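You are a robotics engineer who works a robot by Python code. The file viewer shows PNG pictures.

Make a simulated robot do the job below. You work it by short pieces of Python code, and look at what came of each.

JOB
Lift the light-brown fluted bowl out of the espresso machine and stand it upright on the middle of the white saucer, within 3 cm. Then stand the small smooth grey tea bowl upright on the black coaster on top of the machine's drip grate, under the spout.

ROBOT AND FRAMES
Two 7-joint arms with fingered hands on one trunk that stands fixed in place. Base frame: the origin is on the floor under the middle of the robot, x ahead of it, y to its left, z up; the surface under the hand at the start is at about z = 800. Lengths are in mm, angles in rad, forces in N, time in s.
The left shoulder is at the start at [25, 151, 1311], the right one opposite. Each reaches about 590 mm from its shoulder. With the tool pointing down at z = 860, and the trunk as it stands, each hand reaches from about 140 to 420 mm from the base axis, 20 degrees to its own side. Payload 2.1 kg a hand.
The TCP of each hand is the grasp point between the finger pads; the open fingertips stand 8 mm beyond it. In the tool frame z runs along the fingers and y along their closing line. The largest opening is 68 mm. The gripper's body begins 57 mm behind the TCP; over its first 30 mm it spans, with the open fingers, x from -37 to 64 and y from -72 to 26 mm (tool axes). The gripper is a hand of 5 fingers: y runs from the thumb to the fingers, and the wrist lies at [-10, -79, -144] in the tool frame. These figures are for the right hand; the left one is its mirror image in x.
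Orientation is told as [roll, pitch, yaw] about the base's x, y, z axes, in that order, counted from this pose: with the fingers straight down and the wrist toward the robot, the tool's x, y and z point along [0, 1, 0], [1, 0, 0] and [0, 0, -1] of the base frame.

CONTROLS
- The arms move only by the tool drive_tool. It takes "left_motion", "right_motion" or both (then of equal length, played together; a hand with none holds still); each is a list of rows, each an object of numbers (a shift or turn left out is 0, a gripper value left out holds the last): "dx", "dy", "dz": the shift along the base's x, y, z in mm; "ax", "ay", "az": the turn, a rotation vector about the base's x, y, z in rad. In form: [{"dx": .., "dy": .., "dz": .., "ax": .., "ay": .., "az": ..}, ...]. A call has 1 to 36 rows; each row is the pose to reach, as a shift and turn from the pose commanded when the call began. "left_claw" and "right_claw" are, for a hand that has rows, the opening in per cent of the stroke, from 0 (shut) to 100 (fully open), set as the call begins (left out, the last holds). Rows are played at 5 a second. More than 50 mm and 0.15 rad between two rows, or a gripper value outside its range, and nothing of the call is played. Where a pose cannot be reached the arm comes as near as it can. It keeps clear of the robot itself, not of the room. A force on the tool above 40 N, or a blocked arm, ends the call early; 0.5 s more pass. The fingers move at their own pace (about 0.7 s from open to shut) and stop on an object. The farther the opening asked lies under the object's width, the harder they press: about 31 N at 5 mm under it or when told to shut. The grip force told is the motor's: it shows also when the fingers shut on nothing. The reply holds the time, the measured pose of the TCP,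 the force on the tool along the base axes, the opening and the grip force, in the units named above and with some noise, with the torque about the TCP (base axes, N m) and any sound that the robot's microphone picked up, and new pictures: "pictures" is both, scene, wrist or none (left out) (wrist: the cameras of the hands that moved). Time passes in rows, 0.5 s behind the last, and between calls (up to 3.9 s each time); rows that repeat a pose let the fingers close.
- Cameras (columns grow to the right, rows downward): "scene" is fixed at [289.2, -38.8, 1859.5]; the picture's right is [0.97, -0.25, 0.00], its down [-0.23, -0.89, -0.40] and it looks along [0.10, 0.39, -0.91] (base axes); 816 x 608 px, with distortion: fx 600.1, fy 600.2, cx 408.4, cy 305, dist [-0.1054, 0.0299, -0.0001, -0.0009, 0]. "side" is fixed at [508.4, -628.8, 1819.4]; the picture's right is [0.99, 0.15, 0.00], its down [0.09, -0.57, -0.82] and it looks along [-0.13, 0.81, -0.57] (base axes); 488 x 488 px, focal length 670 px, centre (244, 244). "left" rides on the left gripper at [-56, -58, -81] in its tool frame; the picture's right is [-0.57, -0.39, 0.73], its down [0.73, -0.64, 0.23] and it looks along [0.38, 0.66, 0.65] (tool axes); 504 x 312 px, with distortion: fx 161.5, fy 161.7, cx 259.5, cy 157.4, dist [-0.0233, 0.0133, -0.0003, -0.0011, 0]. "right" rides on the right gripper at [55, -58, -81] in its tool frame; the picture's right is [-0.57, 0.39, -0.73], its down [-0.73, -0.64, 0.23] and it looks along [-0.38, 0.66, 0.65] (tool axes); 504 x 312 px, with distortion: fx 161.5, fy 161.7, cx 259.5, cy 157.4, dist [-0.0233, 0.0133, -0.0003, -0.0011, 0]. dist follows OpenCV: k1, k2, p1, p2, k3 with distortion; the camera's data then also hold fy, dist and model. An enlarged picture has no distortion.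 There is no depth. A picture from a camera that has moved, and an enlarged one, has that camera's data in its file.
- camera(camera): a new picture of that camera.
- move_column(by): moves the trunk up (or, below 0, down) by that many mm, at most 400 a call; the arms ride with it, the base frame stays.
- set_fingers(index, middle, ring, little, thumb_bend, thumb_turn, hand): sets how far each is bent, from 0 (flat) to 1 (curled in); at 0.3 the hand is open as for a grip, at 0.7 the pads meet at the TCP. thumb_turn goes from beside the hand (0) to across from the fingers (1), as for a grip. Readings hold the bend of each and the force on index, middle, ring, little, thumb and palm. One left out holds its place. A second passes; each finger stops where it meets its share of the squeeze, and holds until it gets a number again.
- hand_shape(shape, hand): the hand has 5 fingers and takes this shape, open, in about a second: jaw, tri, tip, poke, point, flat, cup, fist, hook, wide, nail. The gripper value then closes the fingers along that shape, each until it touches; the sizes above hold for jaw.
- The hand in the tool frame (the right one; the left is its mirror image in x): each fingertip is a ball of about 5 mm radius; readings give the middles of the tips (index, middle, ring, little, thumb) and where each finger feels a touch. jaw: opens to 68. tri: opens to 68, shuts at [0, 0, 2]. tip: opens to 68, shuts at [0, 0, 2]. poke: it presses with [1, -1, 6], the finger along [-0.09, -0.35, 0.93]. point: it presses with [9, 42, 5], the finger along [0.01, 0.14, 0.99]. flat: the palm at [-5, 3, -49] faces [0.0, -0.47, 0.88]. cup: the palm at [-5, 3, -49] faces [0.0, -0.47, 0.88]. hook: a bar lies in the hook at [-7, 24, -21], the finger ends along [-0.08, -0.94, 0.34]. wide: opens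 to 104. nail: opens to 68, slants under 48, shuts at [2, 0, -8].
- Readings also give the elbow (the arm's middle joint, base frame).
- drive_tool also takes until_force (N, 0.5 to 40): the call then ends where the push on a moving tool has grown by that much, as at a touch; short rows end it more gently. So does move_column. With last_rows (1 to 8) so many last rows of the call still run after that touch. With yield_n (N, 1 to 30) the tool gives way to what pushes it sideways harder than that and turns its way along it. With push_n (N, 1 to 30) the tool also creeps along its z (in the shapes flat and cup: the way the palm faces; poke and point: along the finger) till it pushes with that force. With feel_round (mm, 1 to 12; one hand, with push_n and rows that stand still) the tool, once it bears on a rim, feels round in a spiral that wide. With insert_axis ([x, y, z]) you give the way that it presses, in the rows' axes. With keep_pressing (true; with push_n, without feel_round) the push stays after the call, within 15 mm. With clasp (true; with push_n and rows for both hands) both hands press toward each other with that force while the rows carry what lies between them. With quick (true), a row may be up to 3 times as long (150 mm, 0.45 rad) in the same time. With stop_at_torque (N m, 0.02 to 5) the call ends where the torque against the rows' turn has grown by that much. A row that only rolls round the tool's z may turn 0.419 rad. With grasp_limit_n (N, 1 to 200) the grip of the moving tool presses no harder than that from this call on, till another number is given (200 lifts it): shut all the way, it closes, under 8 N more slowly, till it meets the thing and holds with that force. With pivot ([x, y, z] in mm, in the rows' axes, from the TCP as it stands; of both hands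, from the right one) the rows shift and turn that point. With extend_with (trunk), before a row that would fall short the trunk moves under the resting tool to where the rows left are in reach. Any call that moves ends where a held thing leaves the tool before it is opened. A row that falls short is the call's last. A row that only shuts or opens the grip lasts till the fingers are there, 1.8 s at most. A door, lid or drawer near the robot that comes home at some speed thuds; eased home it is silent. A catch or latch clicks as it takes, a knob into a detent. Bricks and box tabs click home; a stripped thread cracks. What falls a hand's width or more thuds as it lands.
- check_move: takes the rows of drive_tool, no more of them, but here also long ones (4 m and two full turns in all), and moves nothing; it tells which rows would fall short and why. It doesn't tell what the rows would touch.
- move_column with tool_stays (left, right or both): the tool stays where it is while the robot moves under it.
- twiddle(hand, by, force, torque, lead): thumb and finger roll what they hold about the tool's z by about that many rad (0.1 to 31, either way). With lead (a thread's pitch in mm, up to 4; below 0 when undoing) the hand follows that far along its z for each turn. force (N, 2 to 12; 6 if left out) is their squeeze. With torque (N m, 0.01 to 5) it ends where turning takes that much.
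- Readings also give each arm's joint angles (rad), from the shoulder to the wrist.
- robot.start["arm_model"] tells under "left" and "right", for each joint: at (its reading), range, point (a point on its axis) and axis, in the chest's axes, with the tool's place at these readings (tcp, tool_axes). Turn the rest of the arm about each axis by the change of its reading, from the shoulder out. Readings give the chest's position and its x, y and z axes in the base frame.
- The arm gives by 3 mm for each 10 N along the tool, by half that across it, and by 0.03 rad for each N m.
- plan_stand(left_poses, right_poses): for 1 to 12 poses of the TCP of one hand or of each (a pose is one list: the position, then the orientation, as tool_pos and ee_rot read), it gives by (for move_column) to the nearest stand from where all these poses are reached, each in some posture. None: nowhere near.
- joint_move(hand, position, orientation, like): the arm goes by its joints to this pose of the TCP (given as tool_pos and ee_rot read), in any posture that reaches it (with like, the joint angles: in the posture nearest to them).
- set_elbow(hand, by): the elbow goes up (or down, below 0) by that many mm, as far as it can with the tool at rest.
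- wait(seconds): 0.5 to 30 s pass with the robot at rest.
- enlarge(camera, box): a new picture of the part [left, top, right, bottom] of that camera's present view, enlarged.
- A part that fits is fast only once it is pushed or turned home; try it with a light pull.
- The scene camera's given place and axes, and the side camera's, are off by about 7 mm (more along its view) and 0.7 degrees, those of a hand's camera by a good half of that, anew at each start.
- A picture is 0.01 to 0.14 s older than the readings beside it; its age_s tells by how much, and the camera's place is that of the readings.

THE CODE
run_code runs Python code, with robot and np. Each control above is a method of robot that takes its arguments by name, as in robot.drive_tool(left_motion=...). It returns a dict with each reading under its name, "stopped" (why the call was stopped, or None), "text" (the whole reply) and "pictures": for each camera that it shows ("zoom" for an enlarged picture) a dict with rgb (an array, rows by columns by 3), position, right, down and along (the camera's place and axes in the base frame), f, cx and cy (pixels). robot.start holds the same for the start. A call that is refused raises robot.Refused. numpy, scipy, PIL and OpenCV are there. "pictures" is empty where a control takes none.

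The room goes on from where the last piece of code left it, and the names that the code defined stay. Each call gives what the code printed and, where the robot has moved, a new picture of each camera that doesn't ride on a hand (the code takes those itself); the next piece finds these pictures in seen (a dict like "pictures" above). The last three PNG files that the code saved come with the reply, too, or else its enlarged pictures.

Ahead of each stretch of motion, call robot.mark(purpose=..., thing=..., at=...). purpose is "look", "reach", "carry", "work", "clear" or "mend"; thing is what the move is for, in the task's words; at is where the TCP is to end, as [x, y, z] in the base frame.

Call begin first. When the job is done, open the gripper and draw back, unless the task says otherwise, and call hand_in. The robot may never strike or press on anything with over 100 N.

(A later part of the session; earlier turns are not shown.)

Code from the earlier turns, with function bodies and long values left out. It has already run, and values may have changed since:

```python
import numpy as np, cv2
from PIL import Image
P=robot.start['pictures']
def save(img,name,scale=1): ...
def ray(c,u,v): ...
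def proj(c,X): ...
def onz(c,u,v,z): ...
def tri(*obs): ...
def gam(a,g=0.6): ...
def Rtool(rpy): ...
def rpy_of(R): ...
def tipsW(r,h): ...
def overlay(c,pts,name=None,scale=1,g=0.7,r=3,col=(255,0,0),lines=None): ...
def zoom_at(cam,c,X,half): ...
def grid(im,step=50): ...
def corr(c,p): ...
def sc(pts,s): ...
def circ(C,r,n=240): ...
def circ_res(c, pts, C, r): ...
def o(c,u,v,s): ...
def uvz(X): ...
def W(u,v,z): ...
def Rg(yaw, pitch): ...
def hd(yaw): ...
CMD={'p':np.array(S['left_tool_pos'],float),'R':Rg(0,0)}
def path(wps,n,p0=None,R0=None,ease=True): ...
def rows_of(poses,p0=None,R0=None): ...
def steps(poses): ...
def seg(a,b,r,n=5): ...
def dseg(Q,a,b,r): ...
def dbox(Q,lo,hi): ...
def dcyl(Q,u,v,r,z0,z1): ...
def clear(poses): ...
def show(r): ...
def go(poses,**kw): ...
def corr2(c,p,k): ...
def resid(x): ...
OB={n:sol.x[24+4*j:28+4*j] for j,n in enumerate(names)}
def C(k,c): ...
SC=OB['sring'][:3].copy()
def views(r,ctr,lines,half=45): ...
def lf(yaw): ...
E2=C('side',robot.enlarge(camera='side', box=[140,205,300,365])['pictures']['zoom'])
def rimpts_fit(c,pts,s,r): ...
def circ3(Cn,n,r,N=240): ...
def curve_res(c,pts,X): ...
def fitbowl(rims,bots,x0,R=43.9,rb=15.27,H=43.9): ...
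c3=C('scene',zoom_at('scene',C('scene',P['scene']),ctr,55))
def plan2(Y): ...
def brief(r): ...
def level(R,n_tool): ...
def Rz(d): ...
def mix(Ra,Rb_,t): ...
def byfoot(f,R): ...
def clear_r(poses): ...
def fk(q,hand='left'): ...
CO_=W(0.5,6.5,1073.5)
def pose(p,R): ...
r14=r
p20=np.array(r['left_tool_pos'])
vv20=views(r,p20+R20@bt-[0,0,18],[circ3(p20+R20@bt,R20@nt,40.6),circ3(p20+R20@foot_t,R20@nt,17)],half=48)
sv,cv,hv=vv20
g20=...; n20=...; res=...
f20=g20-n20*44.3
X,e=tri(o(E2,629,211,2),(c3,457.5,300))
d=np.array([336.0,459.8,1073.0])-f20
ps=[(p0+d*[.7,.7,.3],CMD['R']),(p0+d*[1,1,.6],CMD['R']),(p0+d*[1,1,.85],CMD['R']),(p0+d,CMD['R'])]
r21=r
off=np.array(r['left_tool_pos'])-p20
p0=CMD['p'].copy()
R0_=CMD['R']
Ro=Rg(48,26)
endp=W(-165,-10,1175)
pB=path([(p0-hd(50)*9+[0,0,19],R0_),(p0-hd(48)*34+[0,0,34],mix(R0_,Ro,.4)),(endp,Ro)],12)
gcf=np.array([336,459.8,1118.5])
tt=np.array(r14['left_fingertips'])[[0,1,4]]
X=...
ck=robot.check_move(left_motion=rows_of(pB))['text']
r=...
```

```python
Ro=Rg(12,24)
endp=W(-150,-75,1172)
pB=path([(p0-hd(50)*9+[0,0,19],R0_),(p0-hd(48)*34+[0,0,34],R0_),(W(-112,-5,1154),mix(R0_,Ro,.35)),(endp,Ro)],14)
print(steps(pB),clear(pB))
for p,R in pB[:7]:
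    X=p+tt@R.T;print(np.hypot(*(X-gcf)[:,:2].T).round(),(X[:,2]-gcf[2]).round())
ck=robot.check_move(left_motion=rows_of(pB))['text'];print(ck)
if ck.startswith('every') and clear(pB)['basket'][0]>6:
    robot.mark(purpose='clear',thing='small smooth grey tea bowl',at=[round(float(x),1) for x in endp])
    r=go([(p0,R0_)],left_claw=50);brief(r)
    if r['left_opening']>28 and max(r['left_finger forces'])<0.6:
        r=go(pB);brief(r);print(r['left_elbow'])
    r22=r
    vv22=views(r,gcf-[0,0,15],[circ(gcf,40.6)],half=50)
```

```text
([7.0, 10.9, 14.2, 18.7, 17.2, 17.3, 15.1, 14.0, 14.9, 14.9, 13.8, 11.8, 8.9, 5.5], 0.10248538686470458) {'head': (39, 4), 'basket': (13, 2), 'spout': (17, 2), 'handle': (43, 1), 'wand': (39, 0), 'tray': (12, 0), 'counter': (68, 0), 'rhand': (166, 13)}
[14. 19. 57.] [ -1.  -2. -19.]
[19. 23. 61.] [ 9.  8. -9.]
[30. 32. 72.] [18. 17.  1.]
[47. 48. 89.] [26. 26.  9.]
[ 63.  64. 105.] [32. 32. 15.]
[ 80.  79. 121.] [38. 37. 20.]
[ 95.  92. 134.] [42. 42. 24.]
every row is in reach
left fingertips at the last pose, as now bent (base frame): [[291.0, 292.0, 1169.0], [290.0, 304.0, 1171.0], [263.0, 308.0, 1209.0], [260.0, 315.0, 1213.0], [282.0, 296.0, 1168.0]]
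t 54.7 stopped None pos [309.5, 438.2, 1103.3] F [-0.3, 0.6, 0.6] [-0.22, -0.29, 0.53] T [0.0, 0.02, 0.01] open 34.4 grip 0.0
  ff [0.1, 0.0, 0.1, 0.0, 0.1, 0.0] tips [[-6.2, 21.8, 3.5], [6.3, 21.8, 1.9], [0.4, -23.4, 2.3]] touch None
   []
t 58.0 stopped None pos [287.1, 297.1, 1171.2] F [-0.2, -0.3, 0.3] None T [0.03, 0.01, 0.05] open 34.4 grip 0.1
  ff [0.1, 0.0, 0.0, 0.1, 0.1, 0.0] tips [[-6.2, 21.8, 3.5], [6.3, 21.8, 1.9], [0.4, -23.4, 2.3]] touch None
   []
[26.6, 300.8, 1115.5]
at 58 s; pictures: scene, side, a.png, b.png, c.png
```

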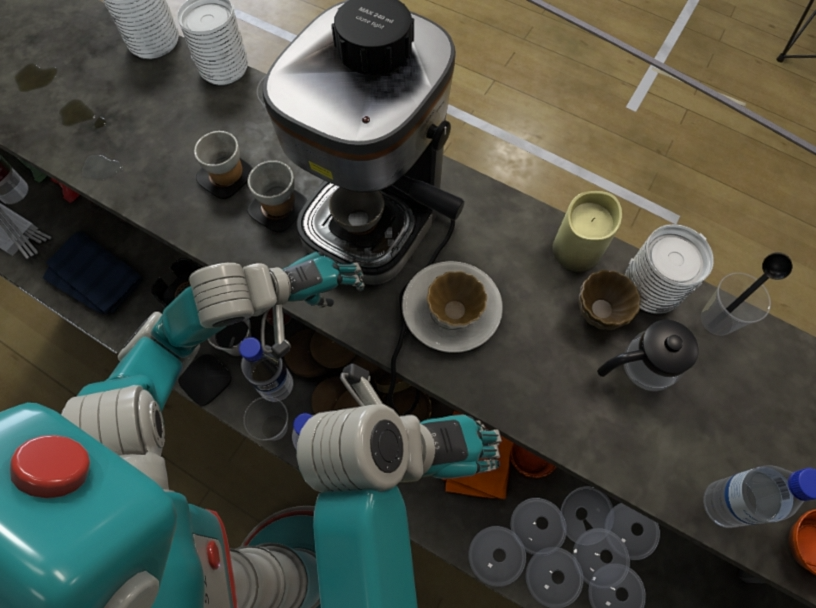

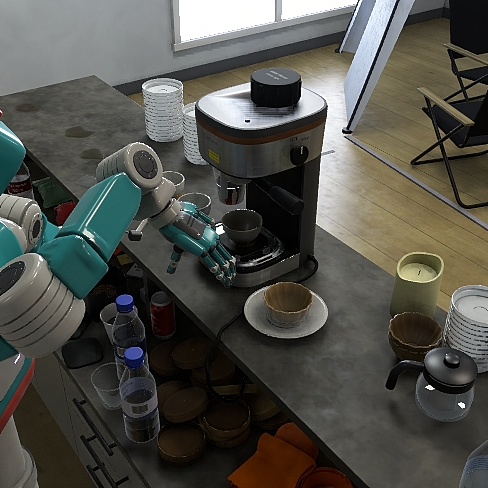

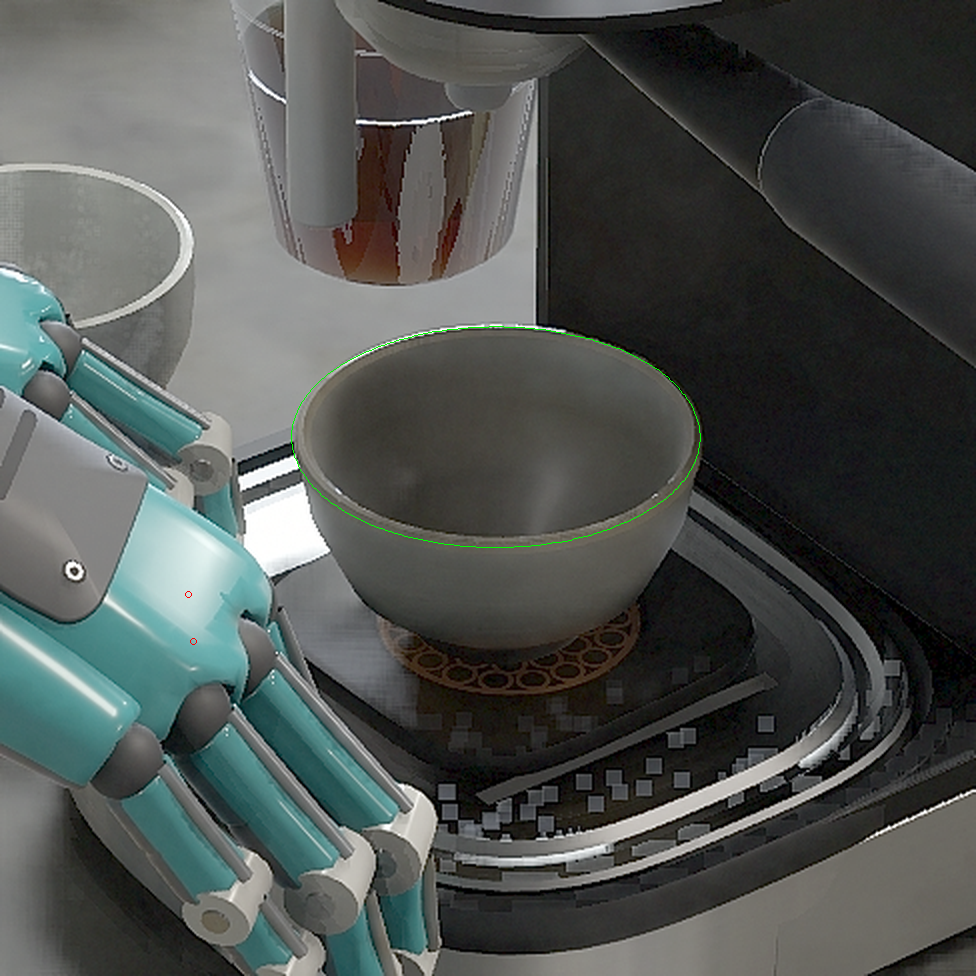

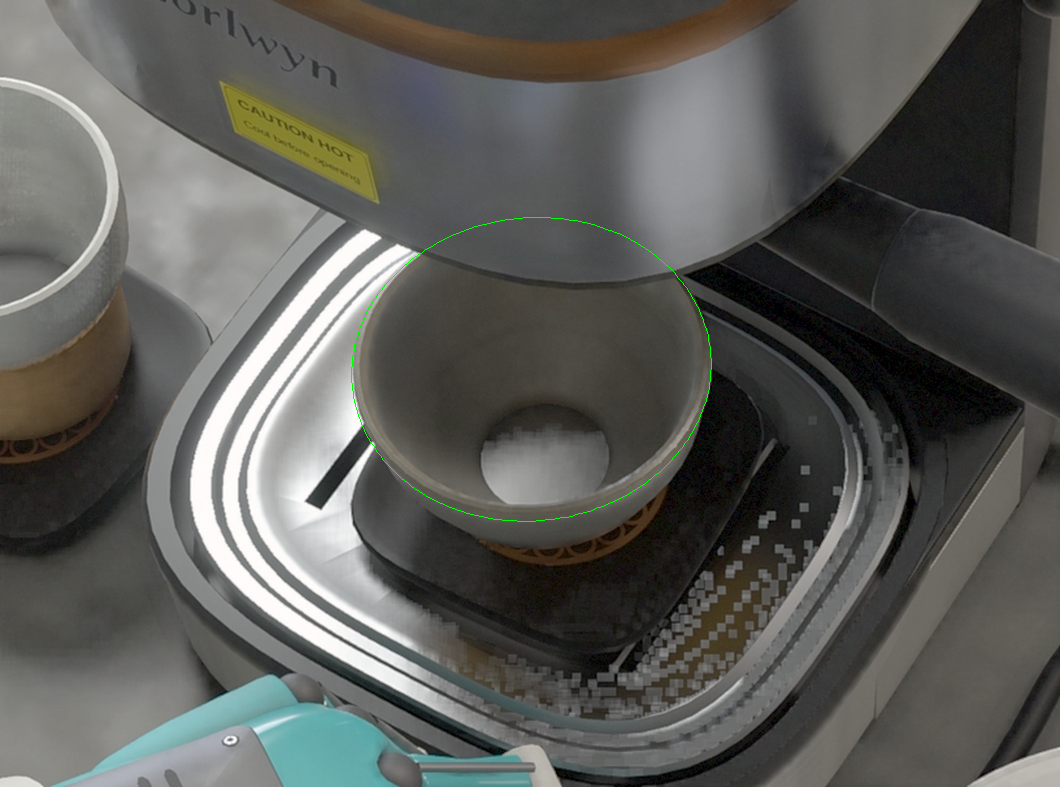

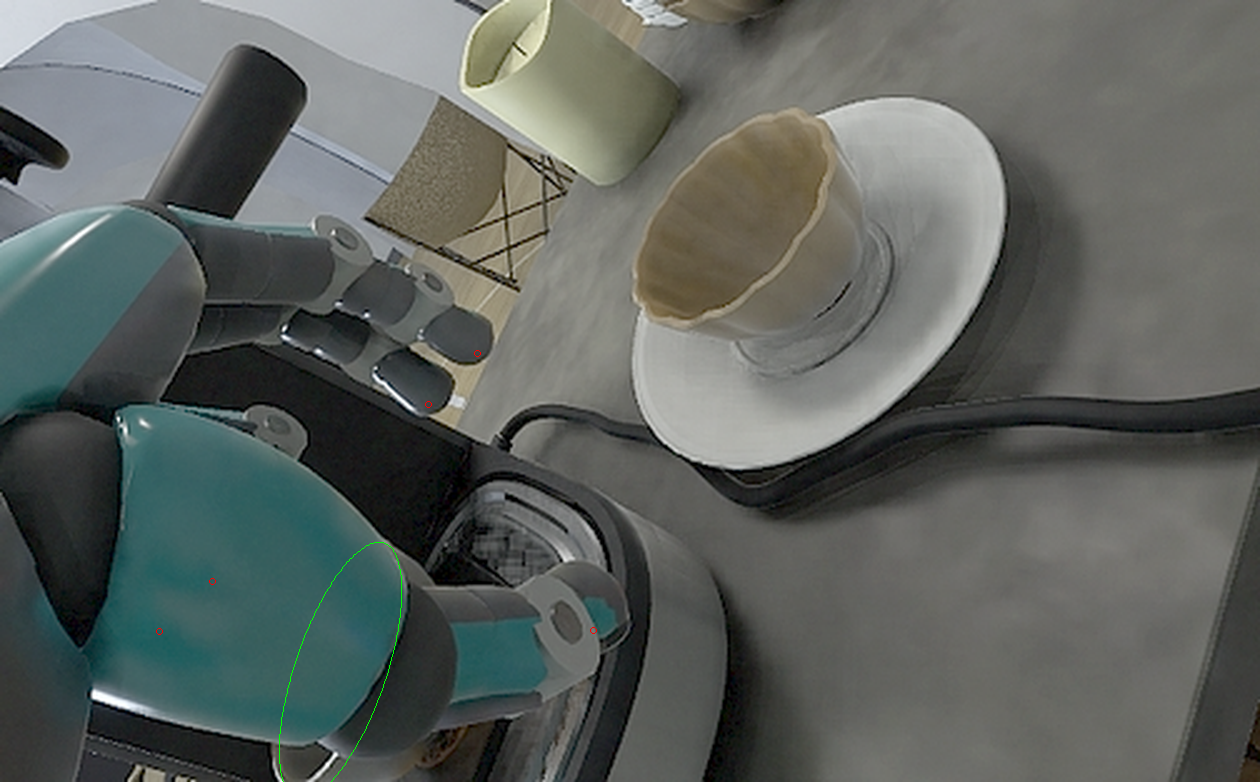

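```python
F1=C('scene',robot.enlarge(camera='scene', box=[385,255,521,357])['pictures']['zoom'])
F2=C('side',robot.enlarge(camera='side', box=[238,262,334,358])['pictures']['zoom'])
fc=np.array([444.5,299.3,1072.5])
ls=[circ(fc,43.9),circ(OB['srim'][:3],75)]
i1=overlay(F1,None,scale=1.2,g=0.8,lines=ls);i2=overlay(F2,None,scale=1.49,g=0.8,lines=ls)
im=Image.new('RGB',(i1.width+i2.width,max(i1.height,i2.height)));im.paste(i1,(0,0));im.paste(i2,(i1.width,0));im.save('a.png')
print('offset of the drawn rim from the saucer centre',np.linalg.norm(fc[:2]-SC[:2]))
out=[]
for k in('scene','side'):
    now=robot.camera(camera=k)['pictures'][k]['rgb']
    dif=np.abs(cv2.GaussianBlur(now,(3,3),0).astype(int)-cv2.GaussianBlur(P[k]['rgb'],(3,3),0)).max(2)
    out.append(np.clip(dif*4,0,255).astype(np.uint8))
im=Image.new('L',(816+488,608));im.paste(Image.fromarray(out[0]),(0,0));im.paste(Image.fromarray(out[1]),(816,0));im.save('b.png')
save(gam(robot.enlarge(camera='side', box=[185,130,315,260])['pictures']['zoom']['rgb'],0.5),'c.png',2)
```

```text
offset of the drawn rim from the saucer centre 3.0632209646422965
at 58 s; pictures: a.png, b.png, c.png
```

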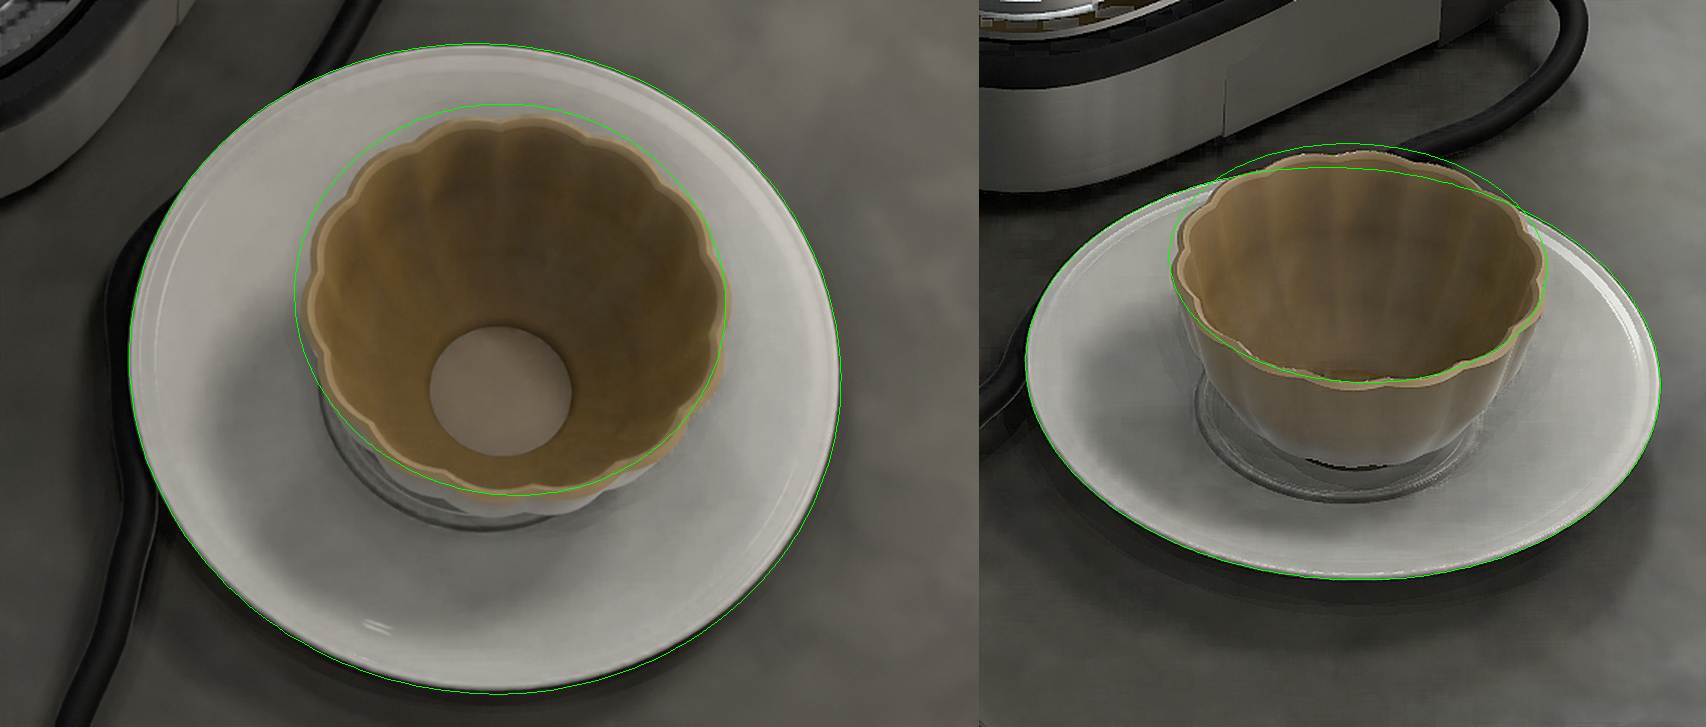

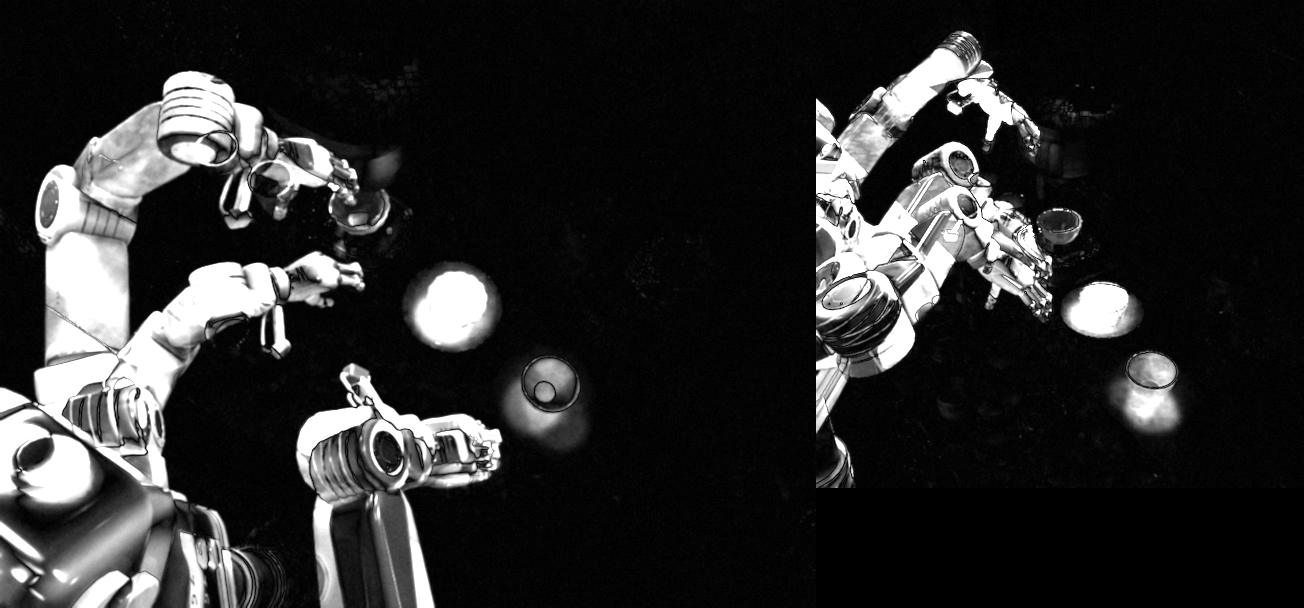

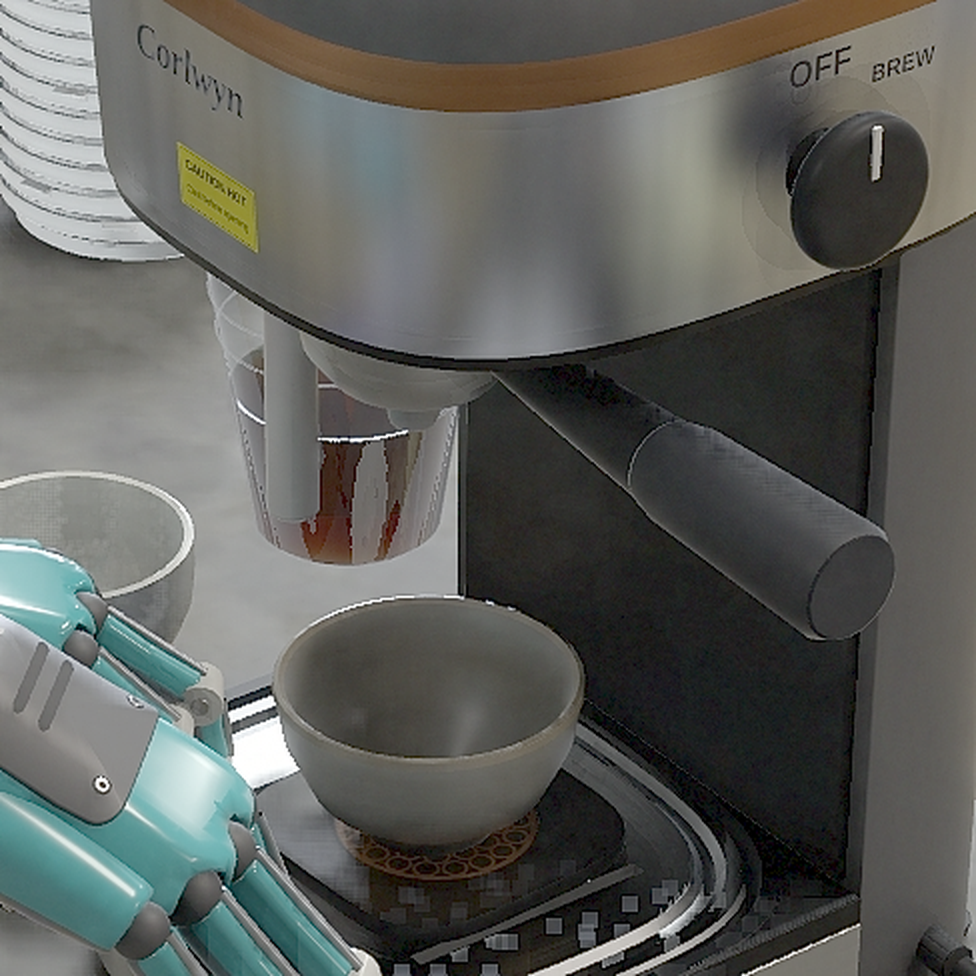

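Request:
hand_in()

```text
Handed in.
```

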